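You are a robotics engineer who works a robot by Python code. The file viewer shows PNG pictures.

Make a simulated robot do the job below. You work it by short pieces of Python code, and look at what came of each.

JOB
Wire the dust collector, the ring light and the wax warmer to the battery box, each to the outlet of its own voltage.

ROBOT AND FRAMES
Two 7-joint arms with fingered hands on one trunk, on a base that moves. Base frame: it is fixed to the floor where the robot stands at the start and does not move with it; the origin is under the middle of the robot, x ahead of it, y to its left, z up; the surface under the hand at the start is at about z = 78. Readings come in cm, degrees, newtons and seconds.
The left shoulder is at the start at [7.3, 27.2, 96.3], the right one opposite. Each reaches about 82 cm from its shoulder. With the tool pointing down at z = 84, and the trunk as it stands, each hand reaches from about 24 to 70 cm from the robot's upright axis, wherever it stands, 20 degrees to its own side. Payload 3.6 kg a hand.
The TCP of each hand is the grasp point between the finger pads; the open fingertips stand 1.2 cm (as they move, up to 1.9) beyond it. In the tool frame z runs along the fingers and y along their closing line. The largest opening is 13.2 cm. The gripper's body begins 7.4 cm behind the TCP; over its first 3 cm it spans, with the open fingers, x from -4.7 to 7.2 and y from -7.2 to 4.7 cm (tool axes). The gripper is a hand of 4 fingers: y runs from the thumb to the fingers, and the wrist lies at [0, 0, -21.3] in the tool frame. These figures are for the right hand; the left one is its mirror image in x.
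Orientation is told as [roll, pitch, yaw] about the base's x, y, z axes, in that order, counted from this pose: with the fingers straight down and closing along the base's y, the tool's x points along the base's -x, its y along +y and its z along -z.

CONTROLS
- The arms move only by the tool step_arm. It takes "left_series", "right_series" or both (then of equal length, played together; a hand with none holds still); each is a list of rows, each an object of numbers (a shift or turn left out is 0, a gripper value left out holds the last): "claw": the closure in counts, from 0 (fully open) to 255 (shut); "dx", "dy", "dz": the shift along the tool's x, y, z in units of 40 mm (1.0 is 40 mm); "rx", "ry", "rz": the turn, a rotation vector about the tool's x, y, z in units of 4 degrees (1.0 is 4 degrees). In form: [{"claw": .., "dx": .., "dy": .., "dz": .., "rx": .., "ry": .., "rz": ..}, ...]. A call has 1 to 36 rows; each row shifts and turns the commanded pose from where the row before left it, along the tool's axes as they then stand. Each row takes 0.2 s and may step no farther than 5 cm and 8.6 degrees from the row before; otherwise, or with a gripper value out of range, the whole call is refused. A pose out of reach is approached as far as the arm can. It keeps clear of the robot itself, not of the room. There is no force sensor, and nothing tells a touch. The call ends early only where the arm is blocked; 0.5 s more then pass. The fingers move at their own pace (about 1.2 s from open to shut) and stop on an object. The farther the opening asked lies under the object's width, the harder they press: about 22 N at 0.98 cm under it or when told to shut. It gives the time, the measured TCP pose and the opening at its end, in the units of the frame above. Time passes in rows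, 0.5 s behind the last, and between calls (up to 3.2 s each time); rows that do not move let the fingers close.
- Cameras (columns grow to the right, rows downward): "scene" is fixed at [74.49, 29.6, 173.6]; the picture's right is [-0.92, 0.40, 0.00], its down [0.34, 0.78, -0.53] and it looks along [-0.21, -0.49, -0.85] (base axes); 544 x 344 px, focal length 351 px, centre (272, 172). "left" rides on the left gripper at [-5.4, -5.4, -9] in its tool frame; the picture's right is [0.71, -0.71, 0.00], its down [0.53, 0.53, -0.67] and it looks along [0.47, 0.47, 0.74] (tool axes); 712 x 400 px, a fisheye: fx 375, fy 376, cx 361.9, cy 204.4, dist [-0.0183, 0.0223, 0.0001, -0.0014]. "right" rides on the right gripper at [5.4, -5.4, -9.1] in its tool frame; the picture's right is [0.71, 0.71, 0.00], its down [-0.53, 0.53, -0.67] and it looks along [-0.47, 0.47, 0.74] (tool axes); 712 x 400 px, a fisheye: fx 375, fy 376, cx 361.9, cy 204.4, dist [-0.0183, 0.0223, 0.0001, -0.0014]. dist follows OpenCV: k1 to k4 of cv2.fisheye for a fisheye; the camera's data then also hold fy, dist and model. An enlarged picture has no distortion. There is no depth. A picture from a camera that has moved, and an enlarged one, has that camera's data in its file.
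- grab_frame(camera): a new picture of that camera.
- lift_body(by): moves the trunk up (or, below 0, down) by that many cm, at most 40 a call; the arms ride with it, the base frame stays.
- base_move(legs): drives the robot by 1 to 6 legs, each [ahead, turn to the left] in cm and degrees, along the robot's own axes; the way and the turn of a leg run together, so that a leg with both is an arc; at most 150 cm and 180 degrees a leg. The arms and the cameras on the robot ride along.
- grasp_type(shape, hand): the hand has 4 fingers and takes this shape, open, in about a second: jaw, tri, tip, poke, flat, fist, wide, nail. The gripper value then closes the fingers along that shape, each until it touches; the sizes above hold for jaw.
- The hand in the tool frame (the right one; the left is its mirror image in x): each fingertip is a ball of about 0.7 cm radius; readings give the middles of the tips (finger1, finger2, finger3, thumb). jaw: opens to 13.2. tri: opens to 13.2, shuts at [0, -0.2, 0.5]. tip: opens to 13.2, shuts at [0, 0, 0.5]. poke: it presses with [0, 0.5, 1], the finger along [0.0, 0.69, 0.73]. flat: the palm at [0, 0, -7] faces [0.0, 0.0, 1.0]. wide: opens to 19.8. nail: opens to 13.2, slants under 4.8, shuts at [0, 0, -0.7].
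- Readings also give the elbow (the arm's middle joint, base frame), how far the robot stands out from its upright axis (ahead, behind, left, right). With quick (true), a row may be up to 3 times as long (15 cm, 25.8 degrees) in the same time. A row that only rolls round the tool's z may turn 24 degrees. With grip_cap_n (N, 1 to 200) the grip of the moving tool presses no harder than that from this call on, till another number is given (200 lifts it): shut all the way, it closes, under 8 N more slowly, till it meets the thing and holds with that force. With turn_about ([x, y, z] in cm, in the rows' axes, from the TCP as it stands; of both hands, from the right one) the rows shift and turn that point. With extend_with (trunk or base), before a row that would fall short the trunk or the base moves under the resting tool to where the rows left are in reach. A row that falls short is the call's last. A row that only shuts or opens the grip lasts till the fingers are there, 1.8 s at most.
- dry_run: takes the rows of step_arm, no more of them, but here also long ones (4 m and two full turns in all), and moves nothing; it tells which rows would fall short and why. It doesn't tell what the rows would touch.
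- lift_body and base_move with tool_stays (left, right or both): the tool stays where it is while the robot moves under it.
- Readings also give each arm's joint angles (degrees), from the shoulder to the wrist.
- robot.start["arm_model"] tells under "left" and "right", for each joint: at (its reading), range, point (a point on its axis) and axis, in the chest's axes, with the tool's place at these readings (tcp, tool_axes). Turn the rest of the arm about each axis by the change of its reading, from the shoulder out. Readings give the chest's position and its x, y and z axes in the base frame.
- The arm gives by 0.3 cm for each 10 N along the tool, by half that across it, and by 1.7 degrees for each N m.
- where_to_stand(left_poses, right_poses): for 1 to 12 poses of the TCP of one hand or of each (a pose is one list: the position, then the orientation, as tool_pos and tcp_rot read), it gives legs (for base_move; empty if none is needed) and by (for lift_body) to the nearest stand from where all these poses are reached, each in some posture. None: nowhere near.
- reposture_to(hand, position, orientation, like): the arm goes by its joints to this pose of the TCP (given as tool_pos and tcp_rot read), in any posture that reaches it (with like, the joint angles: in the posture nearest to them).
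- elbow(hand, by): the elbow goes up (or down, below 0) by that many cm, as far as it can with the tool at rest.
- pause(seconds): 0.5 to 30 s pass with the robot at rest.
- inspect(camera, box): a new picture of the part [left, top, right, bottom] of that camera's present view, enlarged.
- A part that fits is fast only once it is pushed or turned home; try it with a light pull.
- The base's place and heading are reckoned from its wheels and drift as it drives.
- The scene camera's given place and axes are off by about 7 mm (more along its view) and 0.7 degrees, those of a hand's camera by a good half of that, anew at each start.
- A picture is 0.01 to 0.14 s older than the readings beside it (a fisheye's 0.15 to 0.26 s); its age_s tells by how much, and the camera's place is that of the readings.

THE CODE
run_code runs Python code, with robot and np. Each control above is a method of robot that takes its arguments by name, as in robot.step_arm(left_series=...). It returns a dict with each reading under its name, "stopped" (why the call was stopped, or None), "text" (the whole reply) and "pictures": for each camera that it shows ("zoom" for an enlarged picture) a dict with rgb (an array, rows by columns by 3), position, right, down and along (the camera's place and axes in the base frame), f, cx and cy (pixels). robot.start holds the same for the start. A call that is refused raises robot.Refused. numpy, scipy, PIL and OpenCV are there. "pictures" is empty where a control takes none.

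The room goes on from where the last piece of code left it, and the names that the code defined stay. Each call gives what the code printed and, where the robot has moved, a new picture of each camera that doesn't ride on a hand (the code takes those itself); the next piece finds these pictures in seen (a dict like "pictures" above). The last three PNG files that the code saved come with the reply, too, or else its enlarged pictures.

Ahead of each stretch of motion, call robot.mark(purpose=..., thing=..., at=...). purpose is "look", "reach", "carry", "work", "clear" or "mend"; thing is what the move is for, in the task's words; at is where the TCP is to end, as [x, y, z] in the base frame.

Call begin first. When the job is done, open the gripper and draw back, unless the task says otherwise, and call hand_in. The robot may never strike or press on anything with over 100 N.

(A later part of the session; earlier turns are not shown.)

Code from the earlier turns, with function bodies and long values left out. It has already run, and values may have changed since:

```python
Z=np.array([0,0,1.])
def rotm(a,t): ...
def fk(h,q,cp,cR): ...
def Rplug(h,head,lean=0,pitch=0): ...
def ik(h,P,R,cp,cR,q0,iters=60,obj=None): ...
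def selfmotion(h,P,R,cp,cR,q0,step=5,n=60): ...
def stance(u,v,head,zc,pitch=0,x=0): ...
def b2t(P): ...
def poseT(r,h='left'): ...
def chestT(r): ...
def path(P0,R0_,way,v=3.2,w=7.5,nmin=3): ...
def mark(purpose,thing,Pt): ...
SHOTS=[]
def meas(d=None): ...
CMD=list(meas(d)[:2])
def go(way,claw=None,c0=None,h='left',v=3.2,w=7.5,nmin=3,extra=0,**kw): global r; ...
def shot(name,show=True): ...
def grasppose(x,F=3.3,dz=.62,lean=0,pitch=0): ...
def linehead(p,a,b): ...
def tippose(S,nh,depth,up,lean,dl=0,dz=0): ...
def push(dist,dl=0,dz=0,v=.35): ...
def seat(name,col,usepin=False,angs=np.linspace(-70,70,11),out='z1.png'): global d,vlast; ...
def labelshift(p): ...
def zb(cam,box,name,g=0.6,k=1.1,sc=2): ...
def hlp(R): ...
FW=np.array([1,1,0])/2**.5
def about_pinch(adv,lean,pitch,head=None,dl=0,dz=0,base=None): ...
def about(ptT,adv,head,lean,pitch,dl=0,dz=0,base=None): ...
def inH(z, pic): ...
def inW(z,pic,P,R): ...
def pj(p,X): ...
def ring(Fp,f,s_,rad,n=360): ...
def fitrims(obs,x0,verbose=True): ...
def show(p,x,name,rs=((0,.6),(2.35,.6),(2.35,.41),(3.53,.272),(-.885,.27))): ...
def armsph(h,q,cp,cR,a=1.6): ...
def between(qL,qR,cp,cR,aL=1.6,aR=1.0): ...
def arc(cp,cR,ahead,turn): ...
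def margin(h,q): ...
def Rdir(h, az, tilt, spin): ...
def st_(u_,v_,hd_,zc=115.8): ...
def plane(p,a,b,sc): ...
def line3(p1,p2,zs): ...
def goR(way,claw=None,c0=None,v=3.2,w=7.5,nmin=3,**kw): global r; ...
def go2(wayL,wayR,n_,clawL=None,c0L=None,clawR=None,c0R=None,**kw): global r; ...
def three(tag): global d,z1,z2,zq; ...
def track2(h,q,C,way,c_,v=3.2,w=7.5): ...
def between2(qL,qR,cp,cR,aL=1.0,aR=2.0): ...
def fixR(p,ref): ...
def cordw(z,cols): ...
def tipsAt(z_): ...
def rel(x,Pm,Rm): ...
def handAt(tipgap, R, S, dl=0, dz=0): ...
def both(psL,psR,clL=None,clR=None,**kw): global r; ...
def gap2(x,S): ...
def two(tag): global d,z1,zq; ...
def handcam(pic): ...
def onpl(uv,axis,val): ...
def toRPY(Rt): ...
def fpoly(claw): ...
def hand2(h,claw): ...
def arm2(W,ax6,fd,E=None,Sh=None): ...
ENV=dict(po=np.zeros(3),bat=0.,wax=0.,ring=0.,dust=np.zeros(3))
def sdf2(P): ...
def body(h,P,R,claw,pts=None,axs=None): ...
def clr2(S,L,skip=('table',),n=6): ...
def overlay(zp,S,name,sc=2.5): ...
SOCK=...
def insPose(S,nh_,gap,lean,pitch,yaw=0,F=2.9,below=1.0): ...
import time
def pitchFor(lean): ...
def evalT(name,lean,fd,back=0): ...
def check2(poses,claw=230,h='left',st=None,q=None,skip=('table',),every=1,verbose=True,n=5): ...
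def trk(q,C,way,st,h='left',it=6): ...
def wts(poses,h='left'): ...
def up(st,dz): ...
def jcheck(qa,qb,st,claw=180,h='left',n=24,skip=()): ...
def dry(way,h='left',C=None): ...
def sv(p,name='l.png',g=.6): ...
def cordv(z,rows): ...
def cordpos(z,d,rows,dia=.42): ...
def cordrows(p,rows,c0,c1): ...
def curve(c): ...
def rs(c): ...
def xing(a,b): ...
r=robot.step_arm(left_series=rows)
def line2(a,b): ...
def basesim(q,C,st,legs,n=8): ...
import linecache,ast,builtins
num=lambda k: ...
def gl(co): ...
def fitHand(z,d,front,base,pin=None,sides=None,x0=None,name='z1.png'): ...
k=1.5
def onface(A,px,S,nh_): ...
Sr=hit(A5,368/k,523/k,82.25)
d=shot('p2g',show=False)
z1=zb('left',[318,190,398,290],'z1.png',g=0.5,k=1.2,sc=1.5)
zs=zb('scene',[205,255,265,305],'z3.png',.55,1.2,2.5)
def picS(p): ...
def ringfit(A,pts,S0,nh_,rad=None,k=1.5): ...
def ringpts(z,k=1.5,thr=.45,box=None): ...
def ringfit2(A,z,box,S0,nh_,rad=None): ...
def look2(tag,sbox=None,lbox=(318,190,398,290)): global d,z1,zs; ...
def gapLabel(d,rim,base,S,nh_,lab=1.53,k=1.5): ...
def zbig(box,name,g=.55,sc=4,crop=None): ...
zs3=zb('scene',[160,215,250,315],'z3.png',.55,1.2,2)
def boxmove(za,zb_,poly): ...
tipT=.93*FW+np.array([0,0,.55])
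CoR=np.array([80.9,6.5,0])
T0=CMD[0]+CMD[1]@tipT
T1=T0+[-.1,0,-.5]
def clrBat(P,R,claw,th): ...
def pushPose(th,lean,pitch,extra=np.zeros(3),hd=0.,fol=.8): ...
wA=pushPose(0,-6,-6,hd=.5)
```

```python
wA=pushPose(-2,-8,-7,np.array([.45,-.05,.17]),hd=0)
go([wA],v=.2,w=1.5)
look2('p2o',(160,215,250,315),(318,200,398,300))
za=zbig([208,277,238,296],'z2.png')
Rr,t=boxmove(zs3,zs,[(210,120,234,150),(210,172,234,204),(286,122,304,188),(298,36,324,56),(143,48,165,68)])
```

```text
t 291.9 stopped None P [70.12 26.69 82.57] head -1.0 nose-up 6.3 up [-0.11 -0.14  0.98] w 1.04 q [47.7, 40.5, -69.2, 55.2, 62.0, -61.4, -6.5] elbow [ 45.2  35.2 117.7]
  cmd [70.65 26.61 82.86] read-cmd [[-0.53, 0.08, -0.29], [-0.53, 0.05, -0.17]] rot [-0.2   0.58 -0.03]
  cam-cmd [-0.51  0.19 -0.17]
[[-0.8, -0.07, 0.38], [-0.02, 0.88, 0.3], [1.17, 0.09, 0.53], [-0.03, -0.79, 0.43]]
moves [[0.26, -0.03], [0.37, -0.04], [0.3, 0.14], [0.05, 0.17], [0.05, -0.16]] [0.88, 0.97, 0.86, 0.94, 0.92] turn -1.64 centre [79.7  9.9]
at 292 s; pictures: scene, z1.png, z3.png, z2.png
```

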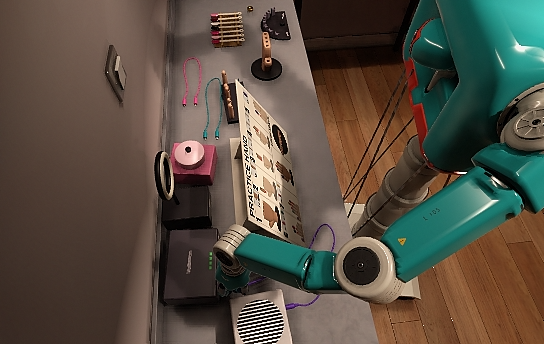

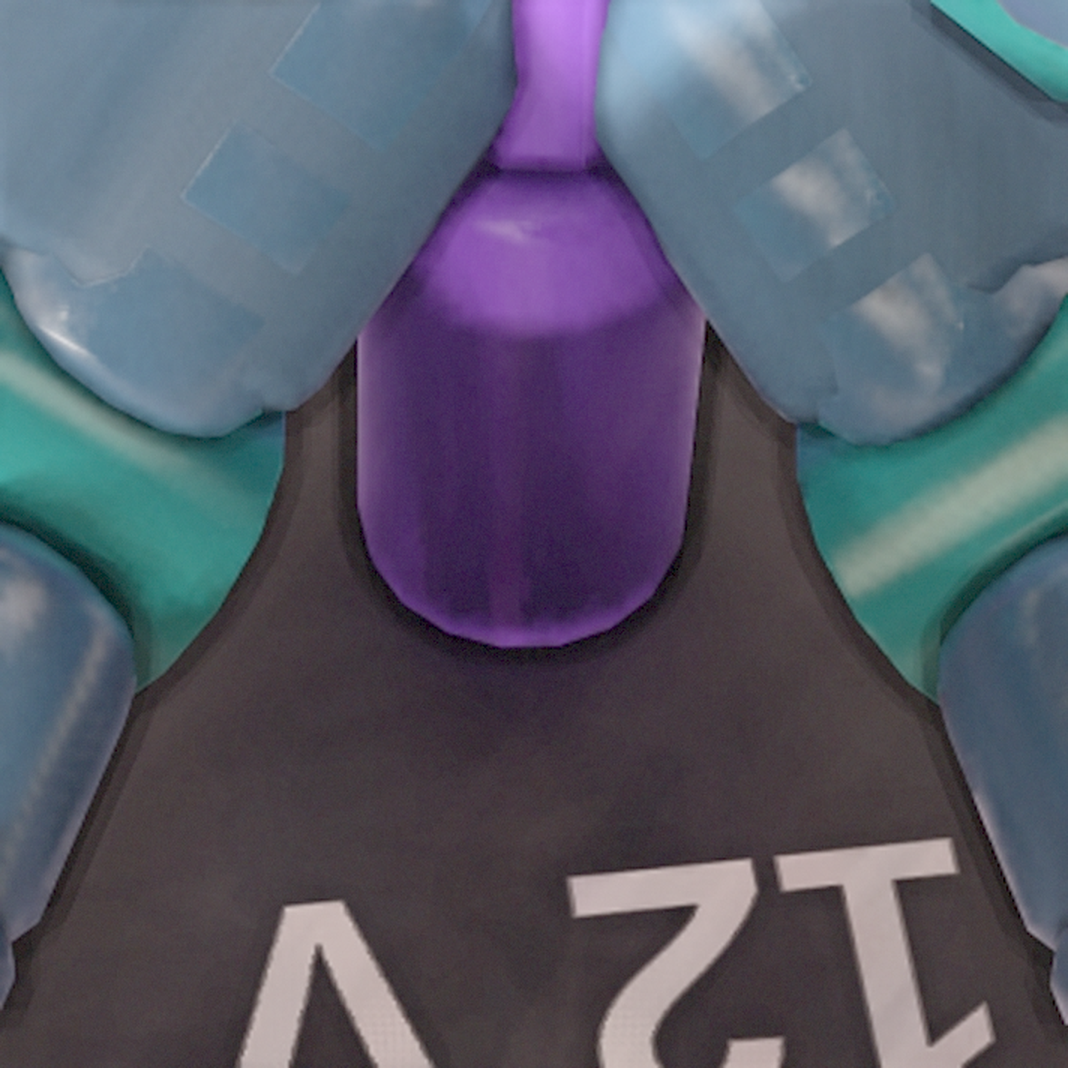

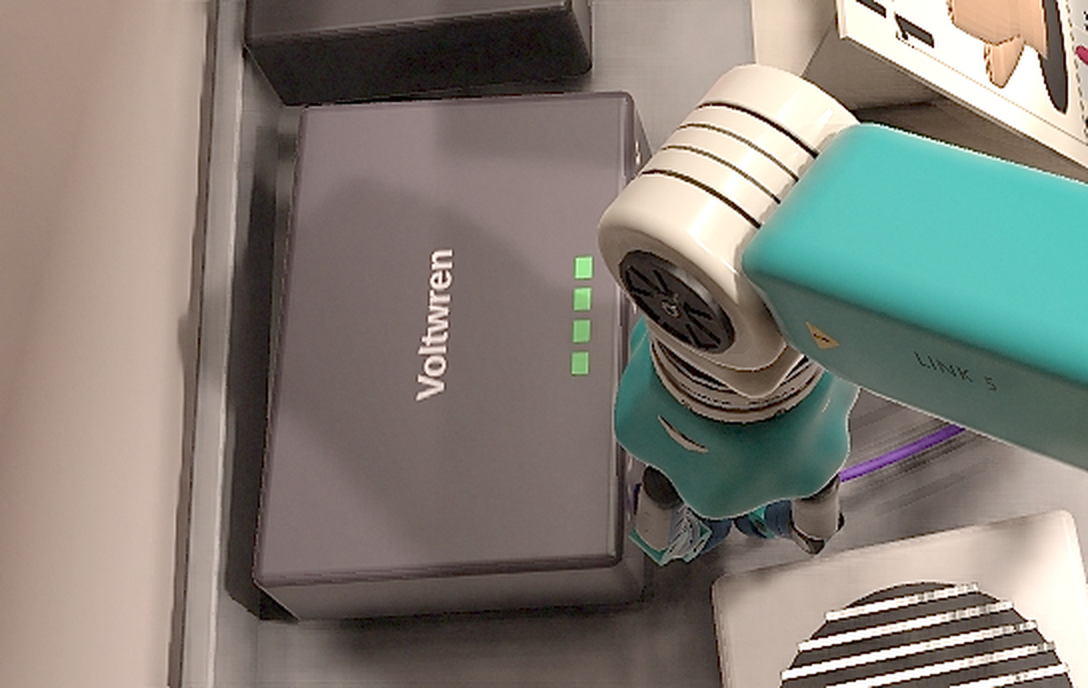

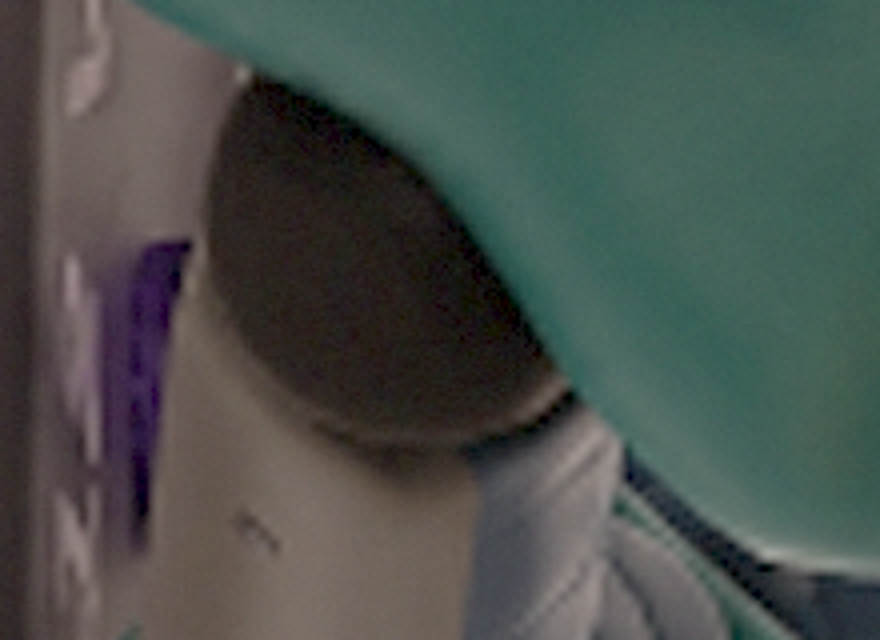

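```python
dO=d
Snow=np.array([74.0,26.6,82.25])
gapLabel(dO,(548,646),(570,878),Snow,-3)
Pm,Rm,_=meas(d);A=inW(d['z'],d['pic'],Pm,Rm);print('face heading',linehead(A,(285/k,907/k),(948/k,838/k)))
x,_,_=fitHand(z1,dict(d,cmd=(Pm,Rm)),[(366,545),(396,598),(440,630),(500,646),(560,646),(615,628),(655,595),(684,540)],[(500,170),(545,173),(590,170)],sides=[(358,360),(358,480),(703,340),(690,480)],name='z2.png')
```

```text
rim-label 0.957 tan 0.64 gap 0.04 label z 83.82 hand [70.13 26.72 82.65]
face heading -2.9367307870481216
[74.64 26.65 82.73 -3.85 10.09] [ 91.  30.  19.  49.  41.   1.  49. 110.   1.   5.   7.   1.  -0.   0.
  -1.]
in hand F 4.49 left -0.05 below 0.42 yaw -2.3 up 4.1
at 292 s; pictures: z2.png
```

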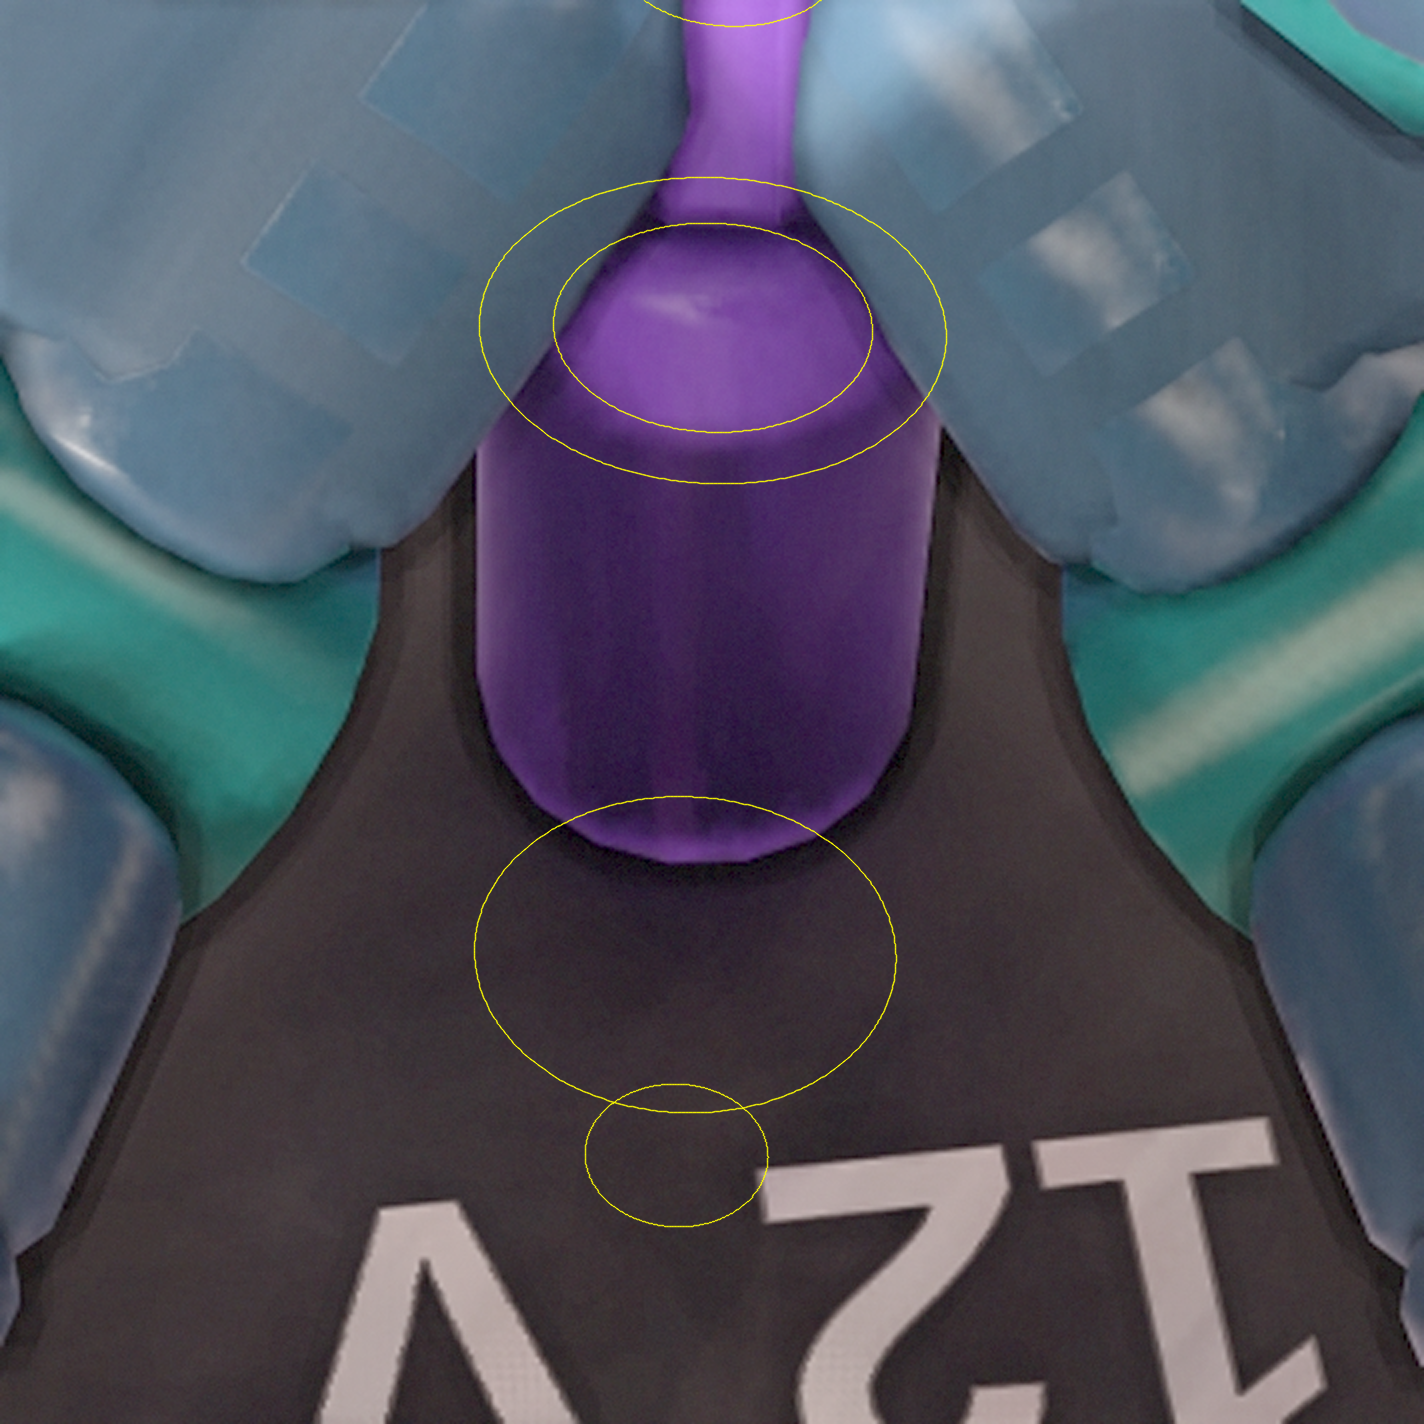

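```python
zsO=zs;P0=CMD[0].copy();R0_=CMD[1]
mark('work','purple plug (light pull)',P0+[-1.35,-.1,-.3])
go([(P0+[-1.35,-.1,-.3],R0_)],v=0.3)
look2('p2p',(160,215,250,315),(318,200,398,300))
za=zbig([208,277,238,296],'z2.png')
Rr,t=boxmove(zs3,zs,[(210,120,234,150),(210,172,234,204),(286,122,304,188),(298,36,324,56),(143,48,165,68)])
```

```text
t 293.8 stopped None P [69.73 26.43 82.55] head -1.1 nose-up 7.3 up [-0.13 -0.13  0.98] w 0.75 q [47.4, 42.2, -70.9, 58.9, 61.3, -60.4, -3.4] elbow [ 44.8  36.4 118.2]
  cmd [69.3  26.51 82.56] read-cmd [[0.43, -0.08, -0.01], [0.41, 0.04, 0.06]] rot [-0.31 -0.33 -0.11]
  cam-cmd [ 0.37 -0.04  0.04]
[[-0.81, 0.02, 0.53], [0.07, 1.02, 0.53], [1.3, 0.0, 0.55], [-0.03, -0.79, 0.43]]
moves [[0.26, -0.03], [0.37, -0.04], [0.3, 0.14], [0.05, 0.17], [0.05, -0.16]] [0.88, 0.97, 0.83, 0.94, 0.92] turn -1.65 centre [79.7  9.9]
at 294 s; pictures: scene, z1.png, z3.png, z2.png
```

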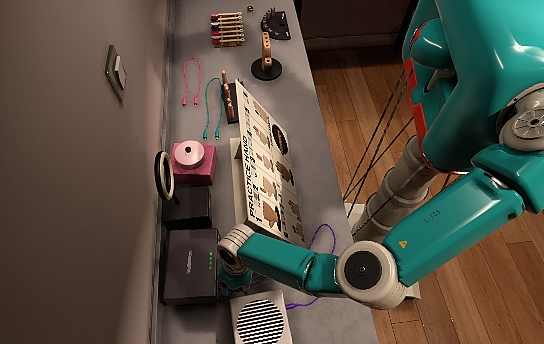

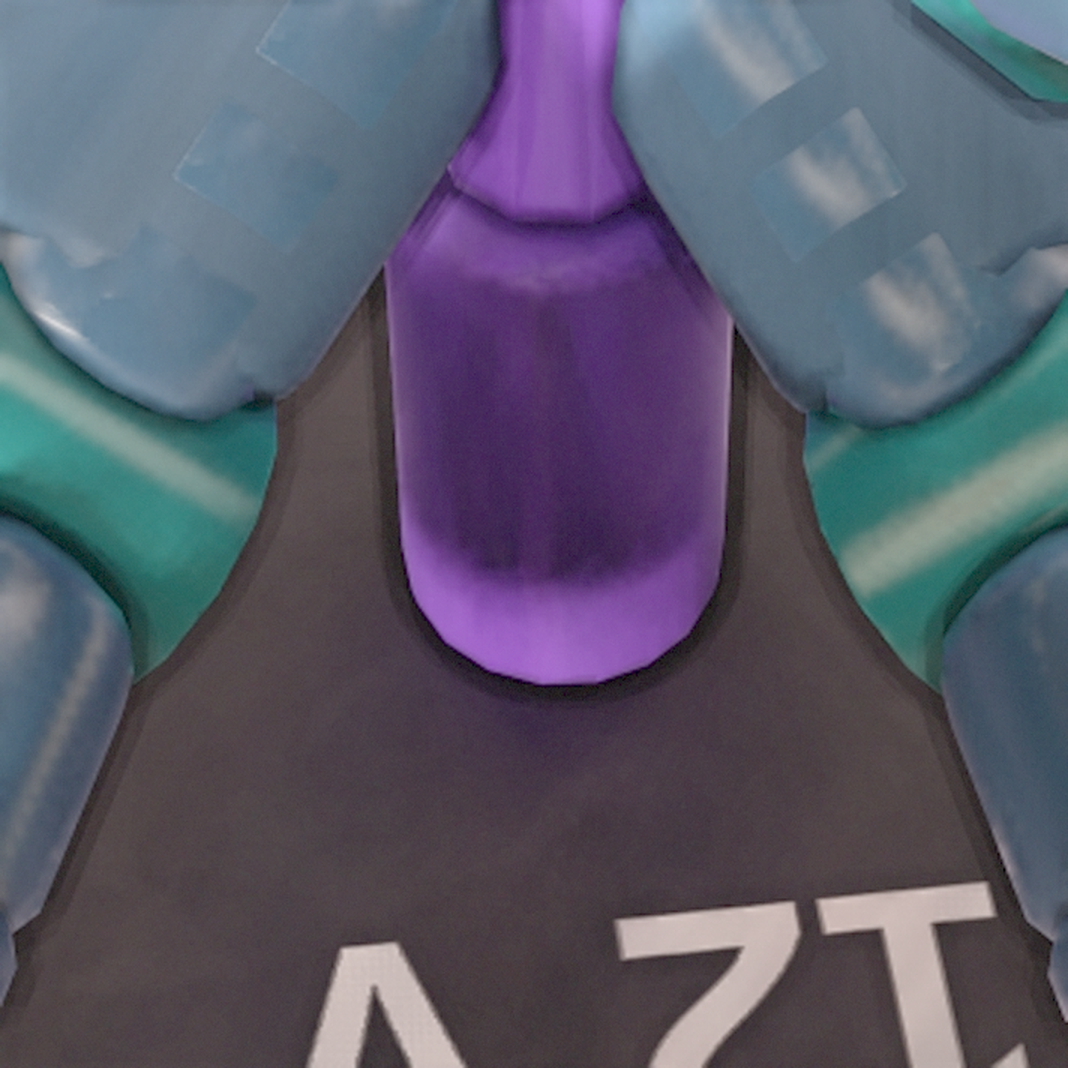

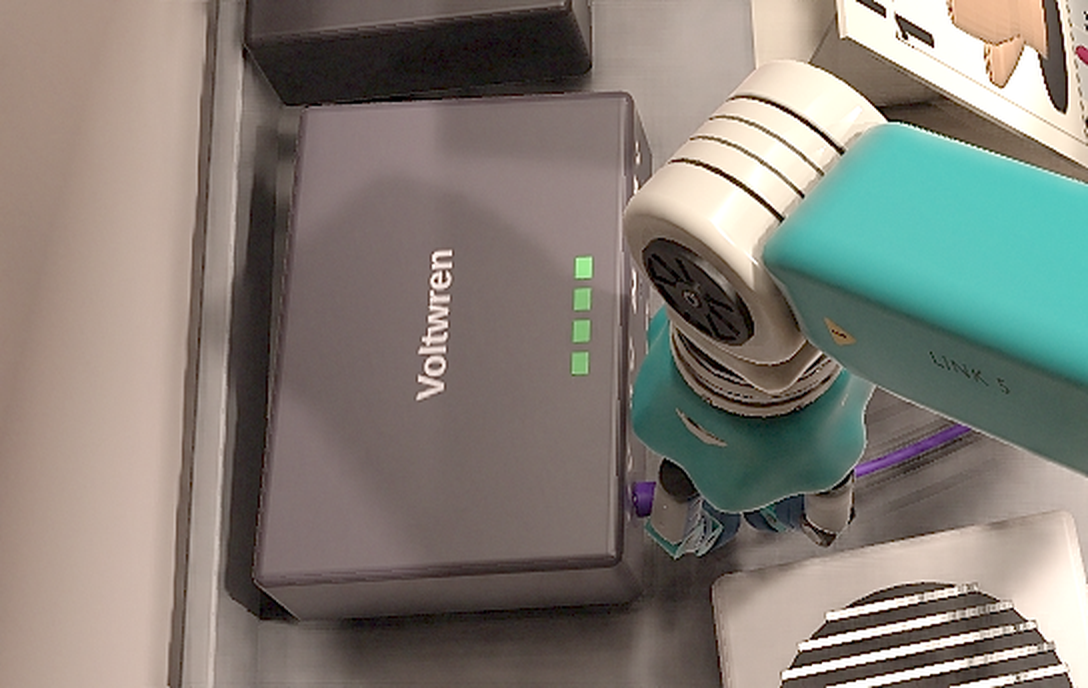

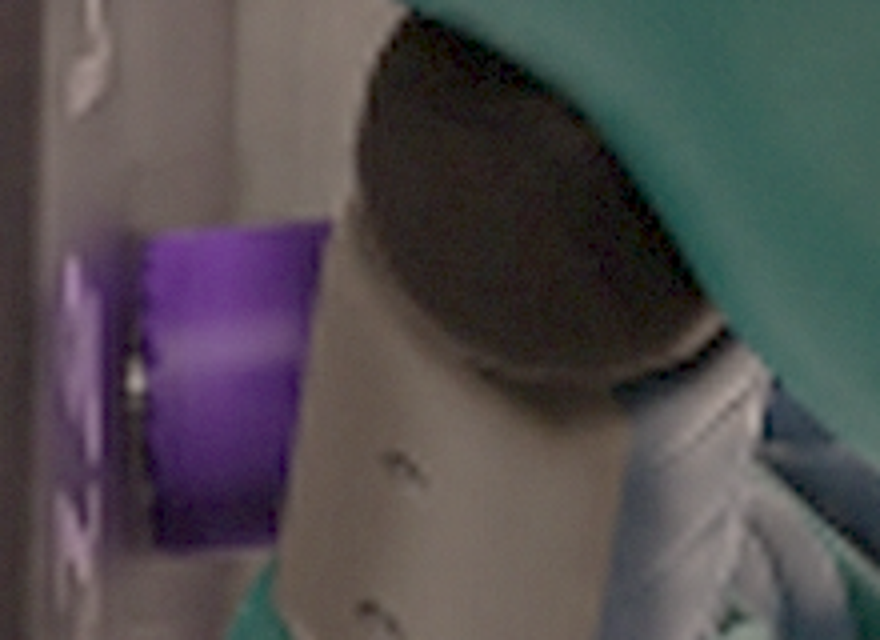

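```python
gapLabel(d,(585,684),(616,919),Snow,-3)
P1_=P0+[-.12,.1,-.08]
go([(P1_,R0_)],v=.35)
mark('clear','purple plug',[70,25,92])
wB=(P0+[-.65,.03,-.12],R0_)
go([wB],claw=214,c0=225,nmin=3)
look2('p2q',None,(318,200,398,300))
za=zbig([208,277,238,296],'z2.png')
```

```text
rim-label 0.982 tan 0.61 gap 0.09 label z 83.77 hand [69.7  26.48 82.59]
t 295.3 stopped None P [70.03 26.73 82.37] head -1.0 nose-up 6.3 up [-0.11 -0.14  0.98] w 0.66 q [48.0, 40.7, -70.5, 55.2, 62.8, -60.7, -6.2] elbow [ 45.3  35.4 118.1]
  cmd [70.53 26.71 82.78] read-cmd [[-0.51, 0.03, -0.41], [-0.59, 0.2, -0.08]] rot [-0.19  0.6  -0.04]
t 296.4 stopped None P [69.87 26.53 82.47] head -0.8 nose-up 6.5 up [-0.11 -0.14  0.98] w 2.3 q [47.9, 40.9, -70.6, 56.3, 62.2, -60.8, -5.0] elbow [ 45.7  35.6 118.2]
  cmd [70.   26.64 82.74] read-cmd [[-0.14, -0.11, -0.27], [-0.15, -0.23, -0.05]] rot [-0.16  0.38  0.16]
  cam-cmd [-0.05 -0.27 -0.23]
[[-1.85, 0.0, 0.49], [0.03, 1.77, 0.5], [1.62, -0.01, 0.39], [-0.02, -1.69, 0.55]]
at 296 s; pictures: scene, z1.png, z2.png
```

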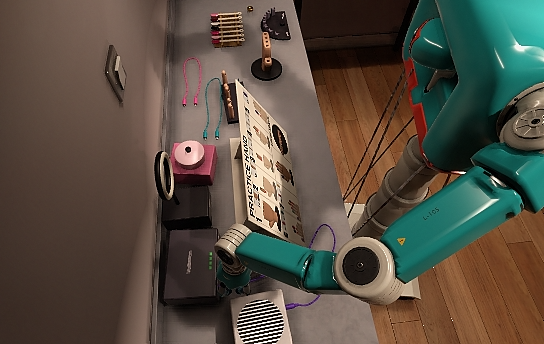

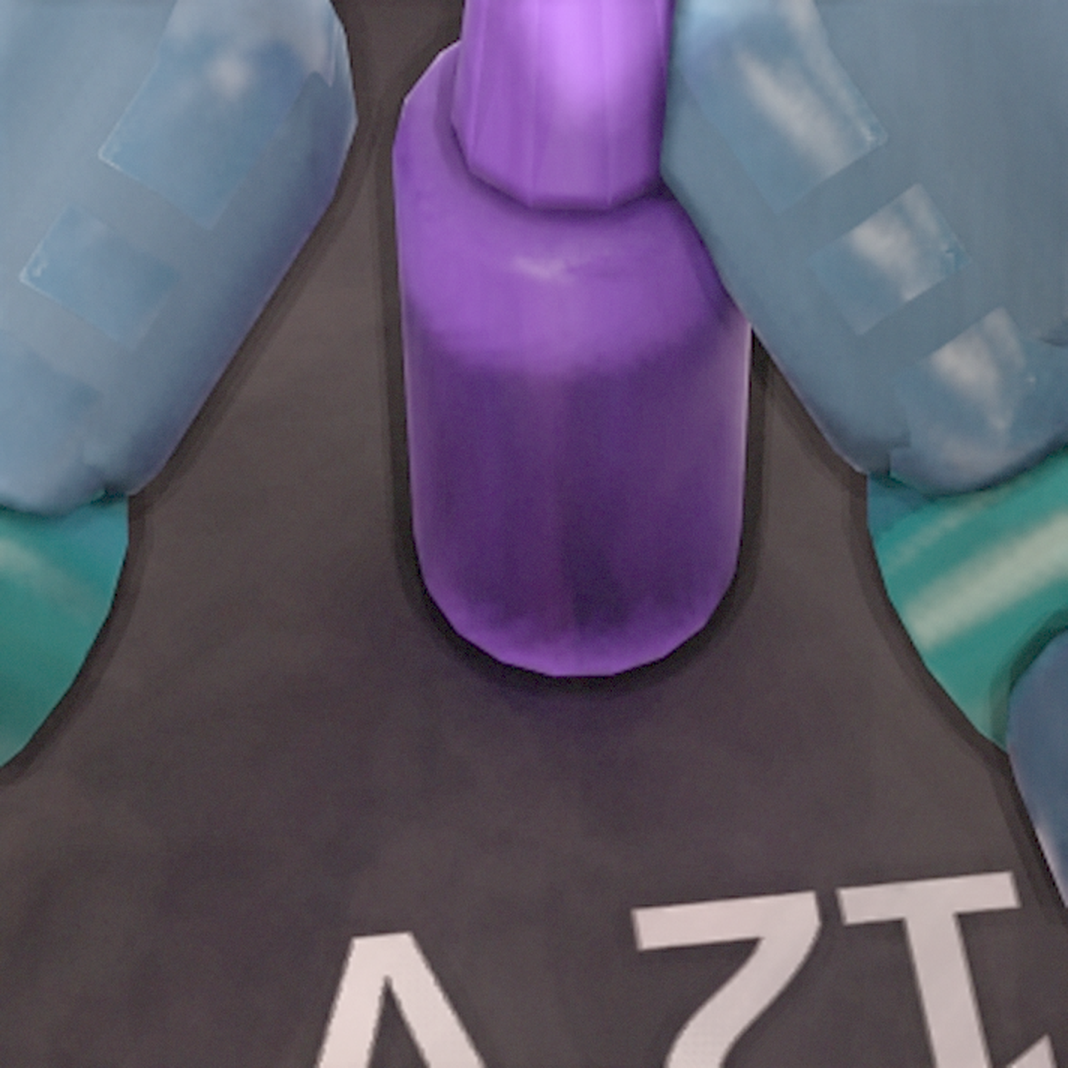

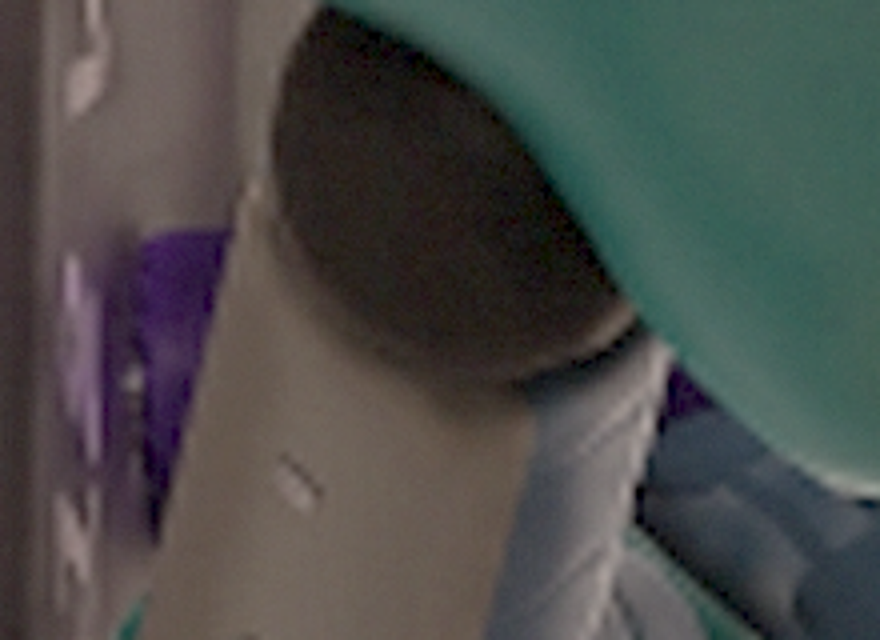

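```python
way=[(CMD[0]+[-.1,.15,1.2],CMD[1]),(CMD[0]+[.3,.6,6],Rplug('left',0,-3,-4))]
ENV['bat']=.9
qs,w,em,mg=check2(path(*CMD,way,1.2),212)
go(way,v=1.2)
d=shot('p2r',False);sv(d['pic'])
z1=zb('left',[326,60,406,160],'z1.png',g=0.5,k=1.2,sc=1.5)
za=zbig([210,277,240,296],'z2.png',crop=(140,90,420,260),sc=4)
```

```text
rows 8 ikerr 0.0 margin 48 q [ 50.  49. -66.  65.  70. -67.  -9.] j4 min/max 57.0 65.0 elbow [ 45.  39. 121.] [(0.32, ('dust', 'knuck'), 0), (0.37, ('dust', 'fing'), 0), (0.61, ('bat', 'knuck'), 0), (0.84, ('bat', 'fing'), 0), (1.27, ('poster', 'wrist'), 0)]
t 298.4 stopped None P [70.33 27.38 88.71] head -0.2 nose-up 4.1 up [-0.07 -0.05  1.  ] w 2.05 q [49.5, 49.0, -65.8, 65.2, 69.7, -67.0, -8.4] elbow [ 45.5  38.7 121.6]
  cmd [70.3  27.24 88.74] read-cmd [[0.03, 0.14, -0.03], [-0.06, -0.0, 0.09]] rot [ 0.08 -0.11  0.  ]
  cam-cmd [ 0.06  0.03 -0.17]
at 298 s; pictures: scene, l.png, z1.png, z2.png
```

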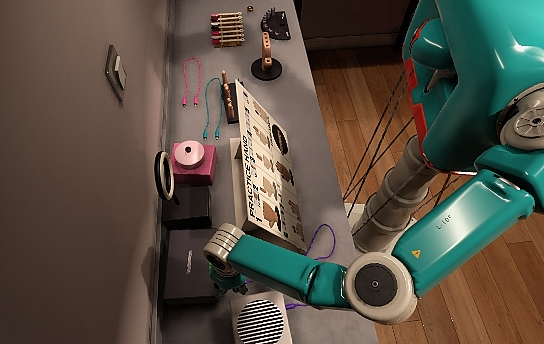

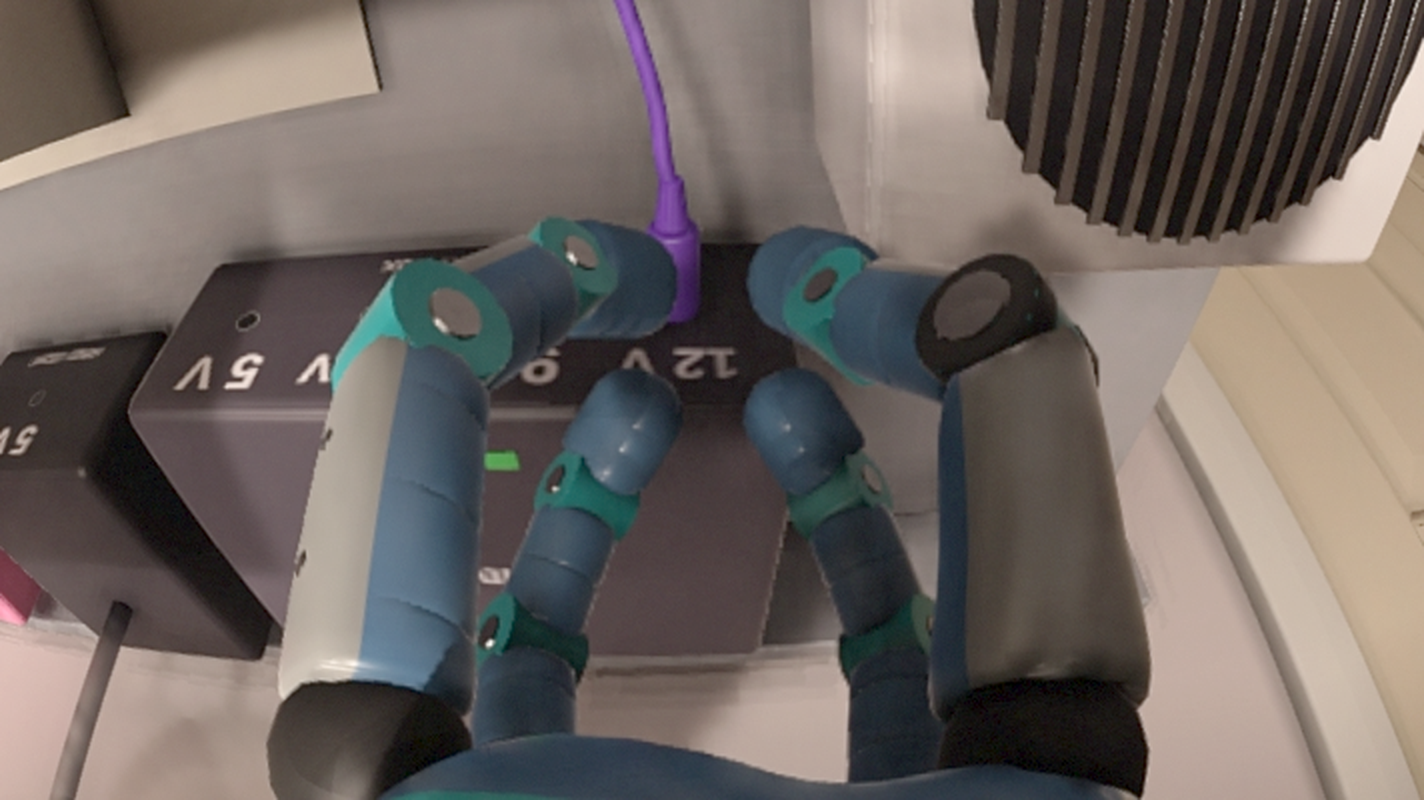

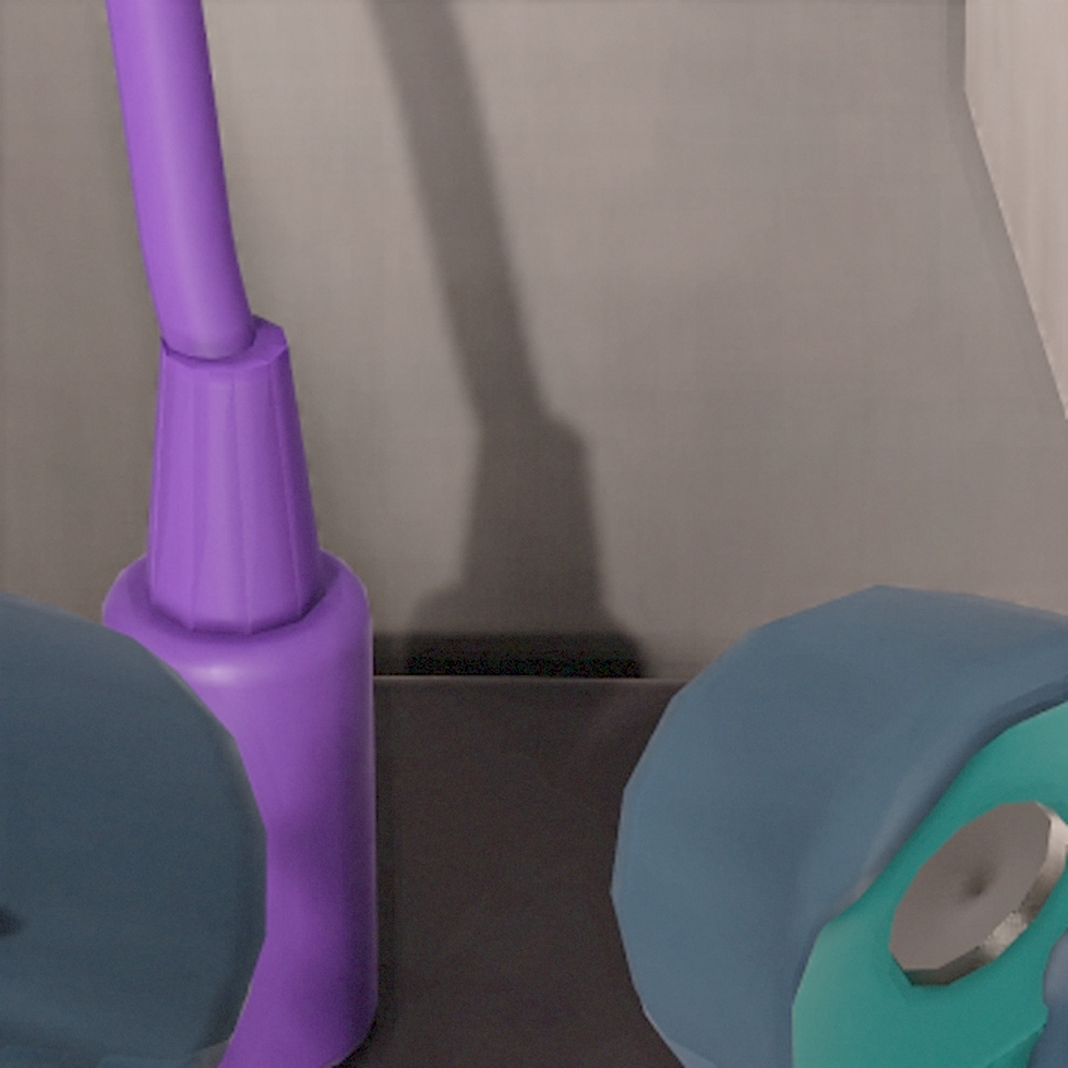

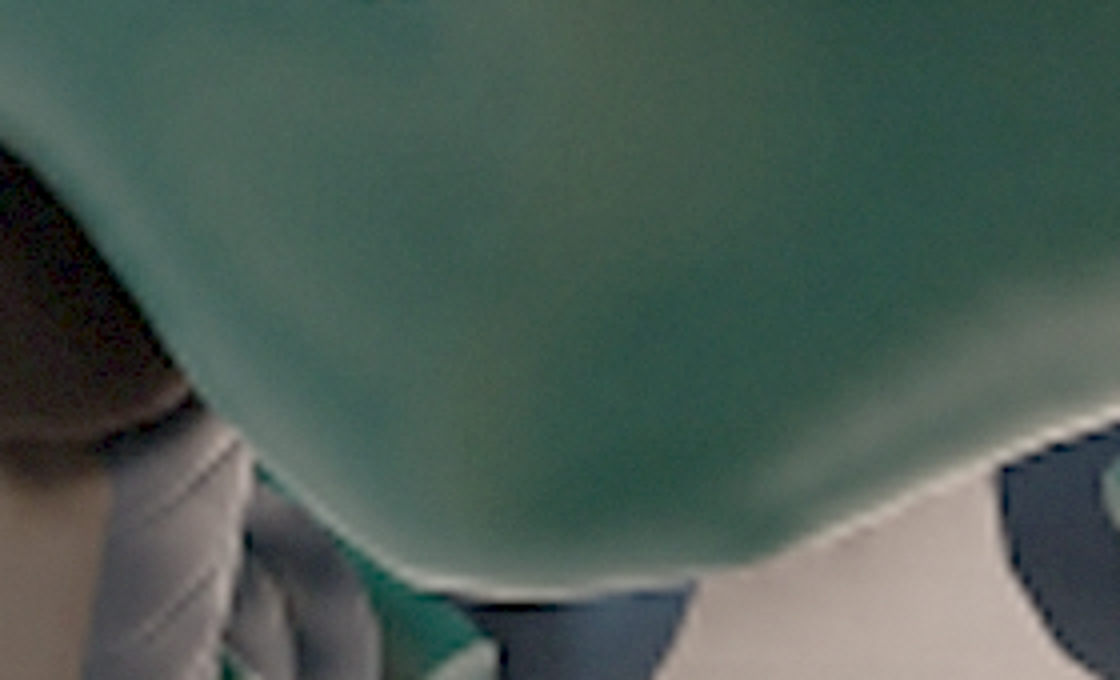

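```python
keys=[k_ for k_ in linecache.cache if str(k_).startswith('code')]
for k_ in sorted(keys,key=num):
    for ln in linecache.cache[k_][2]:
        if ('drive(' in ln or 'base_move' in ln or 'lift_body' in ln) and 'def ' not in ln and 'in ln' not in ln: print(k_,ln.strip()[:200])
last=None
for s_ in SHOTS:
    if s_['base']!=last: print(s_['name'],s_['base']);last=s_['base']
k_=4/3
print(r['text'][-700:])
```

```text
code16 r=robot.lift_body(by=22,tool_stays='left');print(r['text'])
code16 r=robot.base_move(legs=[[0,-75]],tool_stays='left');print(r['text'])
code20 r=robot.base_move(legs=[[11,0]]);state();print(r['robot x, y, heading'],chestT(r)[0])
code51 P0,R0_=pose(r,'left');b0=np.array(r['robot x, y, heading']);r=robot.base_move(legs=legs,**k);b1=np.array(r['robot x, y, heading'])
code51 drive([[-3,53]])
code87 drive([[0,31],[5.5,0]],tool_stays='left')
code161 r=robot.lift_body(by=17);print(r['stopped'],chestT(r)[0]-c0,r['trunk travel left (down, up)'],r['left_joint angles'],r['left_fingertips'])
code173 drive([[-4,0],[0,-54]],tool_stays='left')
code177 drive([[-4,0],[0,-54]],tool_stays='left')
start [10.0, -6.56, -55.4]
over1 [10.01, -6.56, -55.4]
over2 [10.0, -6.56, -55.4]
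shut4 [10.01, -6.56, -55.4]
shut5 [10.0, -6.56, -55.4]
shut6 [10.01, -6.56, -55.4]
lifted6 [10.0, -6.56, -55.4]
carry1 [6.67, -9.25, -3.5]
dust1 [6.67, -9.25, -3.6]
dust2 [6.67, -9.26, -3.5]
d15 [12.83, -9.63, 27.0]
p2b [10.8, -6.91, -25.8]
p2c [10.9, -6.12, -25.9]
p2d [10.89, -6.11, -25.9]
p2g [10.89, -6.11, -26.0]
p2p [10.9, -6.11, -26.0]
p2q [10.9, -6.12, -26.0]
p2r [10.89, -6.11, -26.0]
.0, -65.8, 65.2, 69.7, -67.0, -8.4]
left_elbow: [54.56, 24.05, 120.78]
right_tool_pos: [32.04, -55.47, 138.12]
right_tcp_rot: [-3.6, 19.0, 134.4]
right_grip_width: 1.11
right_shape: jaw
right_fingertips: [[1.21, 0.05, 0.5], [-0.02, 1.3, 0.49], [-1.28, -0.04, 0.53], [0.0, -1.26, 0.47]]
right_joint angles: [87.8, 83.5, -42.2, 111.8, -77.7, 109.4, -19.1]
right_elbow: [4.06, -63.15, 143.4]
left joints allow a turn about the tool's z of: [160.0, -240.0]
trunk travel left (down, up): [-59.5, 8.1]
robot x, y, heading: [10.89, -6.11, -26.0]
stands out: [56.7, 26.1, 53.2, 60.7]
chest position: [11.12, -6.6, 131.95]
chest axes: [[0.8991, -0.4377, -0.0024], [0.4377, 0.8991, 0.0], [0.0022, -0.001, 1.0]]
at 298 s; pictures: none, as the robot has not moved
```

```python
st=chestT(r);print(st[0],np.degrees(np.arctan2(st[1][1,0],st[1][0,0])),b2t([*r['robot x, y, heading'][:2],0]))
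def gp(u,v,hd=90): return grasppose(np.array([u,v,79.5,hd,0]),F=3.05,dz=.5,pitch=-1)
Rk=Rplug('left',90,-17,0)
T_=dict(rake=(np.array([68.8,-1.9,80.2]),Rk),tealA=gp(73.3,-23.2),tealB=gp(77.2,-23.3),ring=insPose(Sr,0,0,0,-7,F=3.5),b1=insPose(np.array([73.3,14.5,82.25]),-2,0,0,-7,F=3.5),
 pinkA=gp(80.7,-39.2),pinkB=gp(84.7,-39.2),wax=insPose(SOCK['wax'][0],-10,0,0,-7,F=3.5),b2=insPose(np.array([73.6,18.5,82.25]),-2,0,0,-7,F=3.5))
def bestcfg(name,stc,seed,po):
    P,R=T_[name];ENV['po']=np.array(po);q,e=ik('left',P,R,*stc,seed,40)
    if e>.1:
        for j7 in(-60,40,120):
            s_=np.array(seed,float);s_[6]=j7;q,e=ik('left',P,R,*stc,s_,40)
            if e<.1: break
    if e>.1: return None
    out=[]
    for s_ in selfmotion('left',P,R,*stc,q,10,14):
        if s_[5]>-12: continue
        _,_,pts,axs=fk('left',s_,*stc);B_,L_=arm2(pts[5],axs[5],axs[4]*np.sign(axs[4]@(pts[3]-pts[5])),pts[3],pts[1]);c=min((d_-B_[:,3]).min() for k__,d_ in sdf2(B_[:,:3]).items())
        out.append((min(c*5,margin('left',s_),-s_[5],s_[3]-15),c,margin('left',s_),s_,pts[3]))
    return max(out,key=lambda o:o[0]) if out else None
t0=time.time()
for hd,bu in((-90,15.5),):
  for zc in(132.5,122):
    for bv in(20,10,0,-10):
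        stc=stance(bu,bv,hd,zc);print('heading',hd,'zc',zc,'base v',bv)
        for name in T_:
            o=bestcfg(name,stc,[30,70,-60,80,60,-50,40],[0,.35,0] if name=='rake' else [-4.2,.35,0])
            print('  ',name,'-' if o is None else 'score %d clr %.1f mg %d %s E %s'%(o[0],o[1],o[2],o[3].round().astype(int).tolist(),o[4].round().astype(int).tolist()))
ENV['po']=np.array([0,.35,0]);print(time.time()-t0)
```

```text
[ 12.35  -2.83 132.75] -9.757752495584755 [12.   -2.42  0.8 ]
heading -90 zc 132.5 base v 20
   rake score 15 clr 3.1 mg 51 [-15, 60, -15, 81, 81, -62, 121] E [70, 22, 117]
   tealA -
   tealB -
   ring score 24 clr 4.8 mg 34 [-31, 50, 3, 104, 41, -72, 47] E [67, 30, 115]
   b1 score 16 clr 3.2 mg 28 [20, 93, -108, 116, 4, -28, 134] E [75, 15, 132]
   pinkA -
   pinkB -
   wax score 18 clr 3.7 mg 36 [-7, 48, -6, 90, 41, -78, 38] E [67, 19, 111]
   b2 score 17 clr 3.6 mg 28 [-5, 94, -85, 116, -1, -28, 132] E [75, 19, 132]
heading -90 zc 132.5 base v 10
   rake score 15 clr 3.0 mg 33 [-33, 64, -11, 90, 84, -52, 117] E [71, 19, 120]
   tealA score 40 clr 8.1 mg 40 [22, 61, -49, 60, 77, -57, 132] E [69, -3, 118]
   tealB score 33 clr 8.7 mg 46 [41, 64, -93, 48, 116, -42, 118] E [69, -9, 122]
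   ring score 24 clr 5.0 mg 31 [16, 95, -100, 112, 12, -25, 127] E [75, 5, 133]
   b1 score 16 clr 3.2 mg 29 [-33, 92, -62, 114, -11, -28, 134] E [75, 14, 132]
   pinkA -
   pinkB -
   wax score 18 clr 3.7 mg 39 [-26, 47, 3, 103, 39, -75, 37] E [66, 18, 113]
   b2 score 16 clr 3.4 mg 20 [-46, 89, -53, 112, -19, -26, 138] E [74, 17, 132]
heading -90 zc 132.5 base v 0
   rake score 14 clr 3.0 mg 27 [-22, 87, -61, 95, 136, -15, 83] E [75, 2, 129]
   tealA score 33 clr 7.0 mg 33 [-1, 67, -33, 80, 69, -55, 138] E [72, -4, 119]
   tealB score 41 clr 8.5 mg 41 [7, 72, -48, 72, 83, -47, 131] E [73, -6, 121]
   ring score 24 clr 4.9 mg 26 [-17, 94, -80, 112, -16, -25, 146] E [75, 1, 133]
   b1 score 12 clr 2.5 mg 15 [-50, 85, -57, 107, -39, -27, 154] E [73, 9, 132]
   pinkA -
   pinkB -
   wax score 21 clr 4.2 mg 24 [38, 91, -122, 112, 9, -25, 127] E [74, -9, 132]
   b2 score 10 clr 2.6 mg 10 [-56, 82, -55, 102, -51, -26, 162] E [72, 12, 132]
heading -90 zc 132.5 base v -10
   rake score 16 clr 3.4 mg 18 [-47, 80, -41, 91, 143, -16, 64] E [73, 0, 129]
   tealA score 38 clr 7.6 mg 38 [-27, 54, -3, 92, 55, -64, 130] E [69, -2, 116]
   tealB score 40 clr 8.2 mg 42 [-22, 70, -21, 84, 71, -49, 130] E [73, -6, 121]
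   ring score 14 clr 4.6 mg 14 [-51, 86, -53, 105, -37, -22, 155] E [73, -1, 133]
   b1 score 0 clr 2.0 mg 0 [-66, 74, -47, 94, -69, -22, 171] E [70, 6, 132]
   pinkA score 25 clr 5.2 mg 46 [17, 61, -41, 48, 83, -57, 115] E [70, -21, 118]
   pinkB score 4 clr 1.0 mg 24 [27, 37, 58, 27, -5, -72, 80] E [63, -27, 113]
   wax score 21 clr 4.3 mg 29 [-20, 94, -70, 114, -4, -26, 124] E [75, -9, 132]
   b2 -
heading -90 zc 122 base v 20
   rake score 16 clr 3.2 mg 41 [-25, 77, -8, 99, 92, -61, 130] E [74, 23, 115]
   tealA score 35 clr 8.3 mg 44 [57, 64, -94, 51, 111, -56, 127] E [67, -3, 117]
   tealB score 20 clr 6.4 mg 33 [54, 60, -88, 36, 113, -61, 116] E [66, -4, 115]
   ring score 23 clr 4.6 mg 24 [-40, 59, 16, 120, 53, -81, 52] E [70, 32, 111]
   b1 score 13 clr 3.3 mg 13 [-48, 117, -36, 131, 10, -24, 133] E [73, 15, 133]
   pinkA -
   pinkB -
   wax score 16 clr 3.3 mg 33 [-9, 69, -8, 105, 58, -81, 51] E [73, 19, 110]
   b2 score 12 clr 2.9 mg 12 [-50, 117, -42, 131, -10, -25, 149] E [73, 16, 132]
heading -90 zc 122 base v 10
   rake score 15 clr 3.1 mg 17 [-49, 67, 12, 108, 86, -63, 123] E [71, 23, 115]
   tealA score 33 clr 9.5 mg 33 [60, 81, -108, 81, 107, -41, 139] E [72, -7, 123]
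   tealB score 43 clr 9.1 mg 43 [54, 81, -101, 72, 112, -45, 128] E [72, -7, 121]
   ring score 17 clr 5.1 mg 17 [-46, 118, -37, 127, 16, -20, 129] E [73, 5, 133]
   b1 score 12 clr 2.5 mg 13 [29, 114, -133, 130, -30, -27, 153] E [73, 10, 132]
   pinkA -
   pinkB -
   wax score 17 clr 3.5 mg 25 [-33, 61, 11, 119, 53, -82, 46] E [71, 19, 110]
   b2 score 3 clr 2.4 mg 3 [24, 111, -138, 127, -48, -31, 168] E [74, 9, 131]
heading -90 zc 122 base v 0
   rake -
   tealA score 26 clr 5.4 mg 26 [-4, 86, -32, 98, 80, -56, 146] E [75, -3, 118]
   tealB score 36 clr 8.5 mg 37 [41, 94, -94, 91, 101, -37, 135] E [74, -9, 124]
   ring score 16 clr 4.7 mg 16 [28, 116, -129, 127, -26, -21, 153] E [73, 0, 133]
   b1 -
   pinkA score 25 clr 5.2 mg 39 [39, 65, -58, 42, 92, -67, 115] E [69, -19, 113]
   pinkB -
   wax score 16 clr 3.6 mg 16 [-44, 116, -31, 127, 30, -24, 107] E [73, -4, 132]
   b2 -
heading -90 zc 122 base v -10
   rake -
   tealA score 25 clr 6.8 mg 25 [-40, 84, -4, 108, 73, -52, 145] E [74, -5, 120]
   tealB score 34 clr 8.0 mg 34 [-31, 97, -23, 101, 89, -37, 137] E [75, -10, 124]
   ring -
   b1 -
   pinkA score 27 clr 5.5 mg 46 [17, 81, -48, 72, 92, -59, 126] E [74, -19, 117]
   pinkB score 5 clr 1.2 mg 51 [17, 77, -41, 59, 92, -63, 115] E [73, -20, 115]
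   wax score 14 clr 3.4 mg 14 [-49, 116, -48, 130, -22, -25, 150] E [73, -14, 132]
   b2 -
15.64572811126709
at 298 s; pictures: none, as the robot has not moved
```

```python
pr=robot.grab_frame(camera='right')['pictures']['right'];sv(pr,'r.png')
zF=zb('scene',[290,0,544,344],'z1.png',.55,1.1,2.8);pF=picS(zF)
print(poseT(r,'right')[0],b2t(r['right_elbow']))
for k__,v__ in robot.start['pictures'].items(): print(k__,v__['rgb'].shape)
sv(robot.start['pictures']['scene'],'z2.png')
```

```text
[ 46.08 -43.92 138.92] [ 21.35 -59.1  144.2 ]
scene (344, 544, 3)
right (400, 712, 3)
left (400, 712, 3)
at 298 s; pictures: r.png, z1.png, z2.png
```

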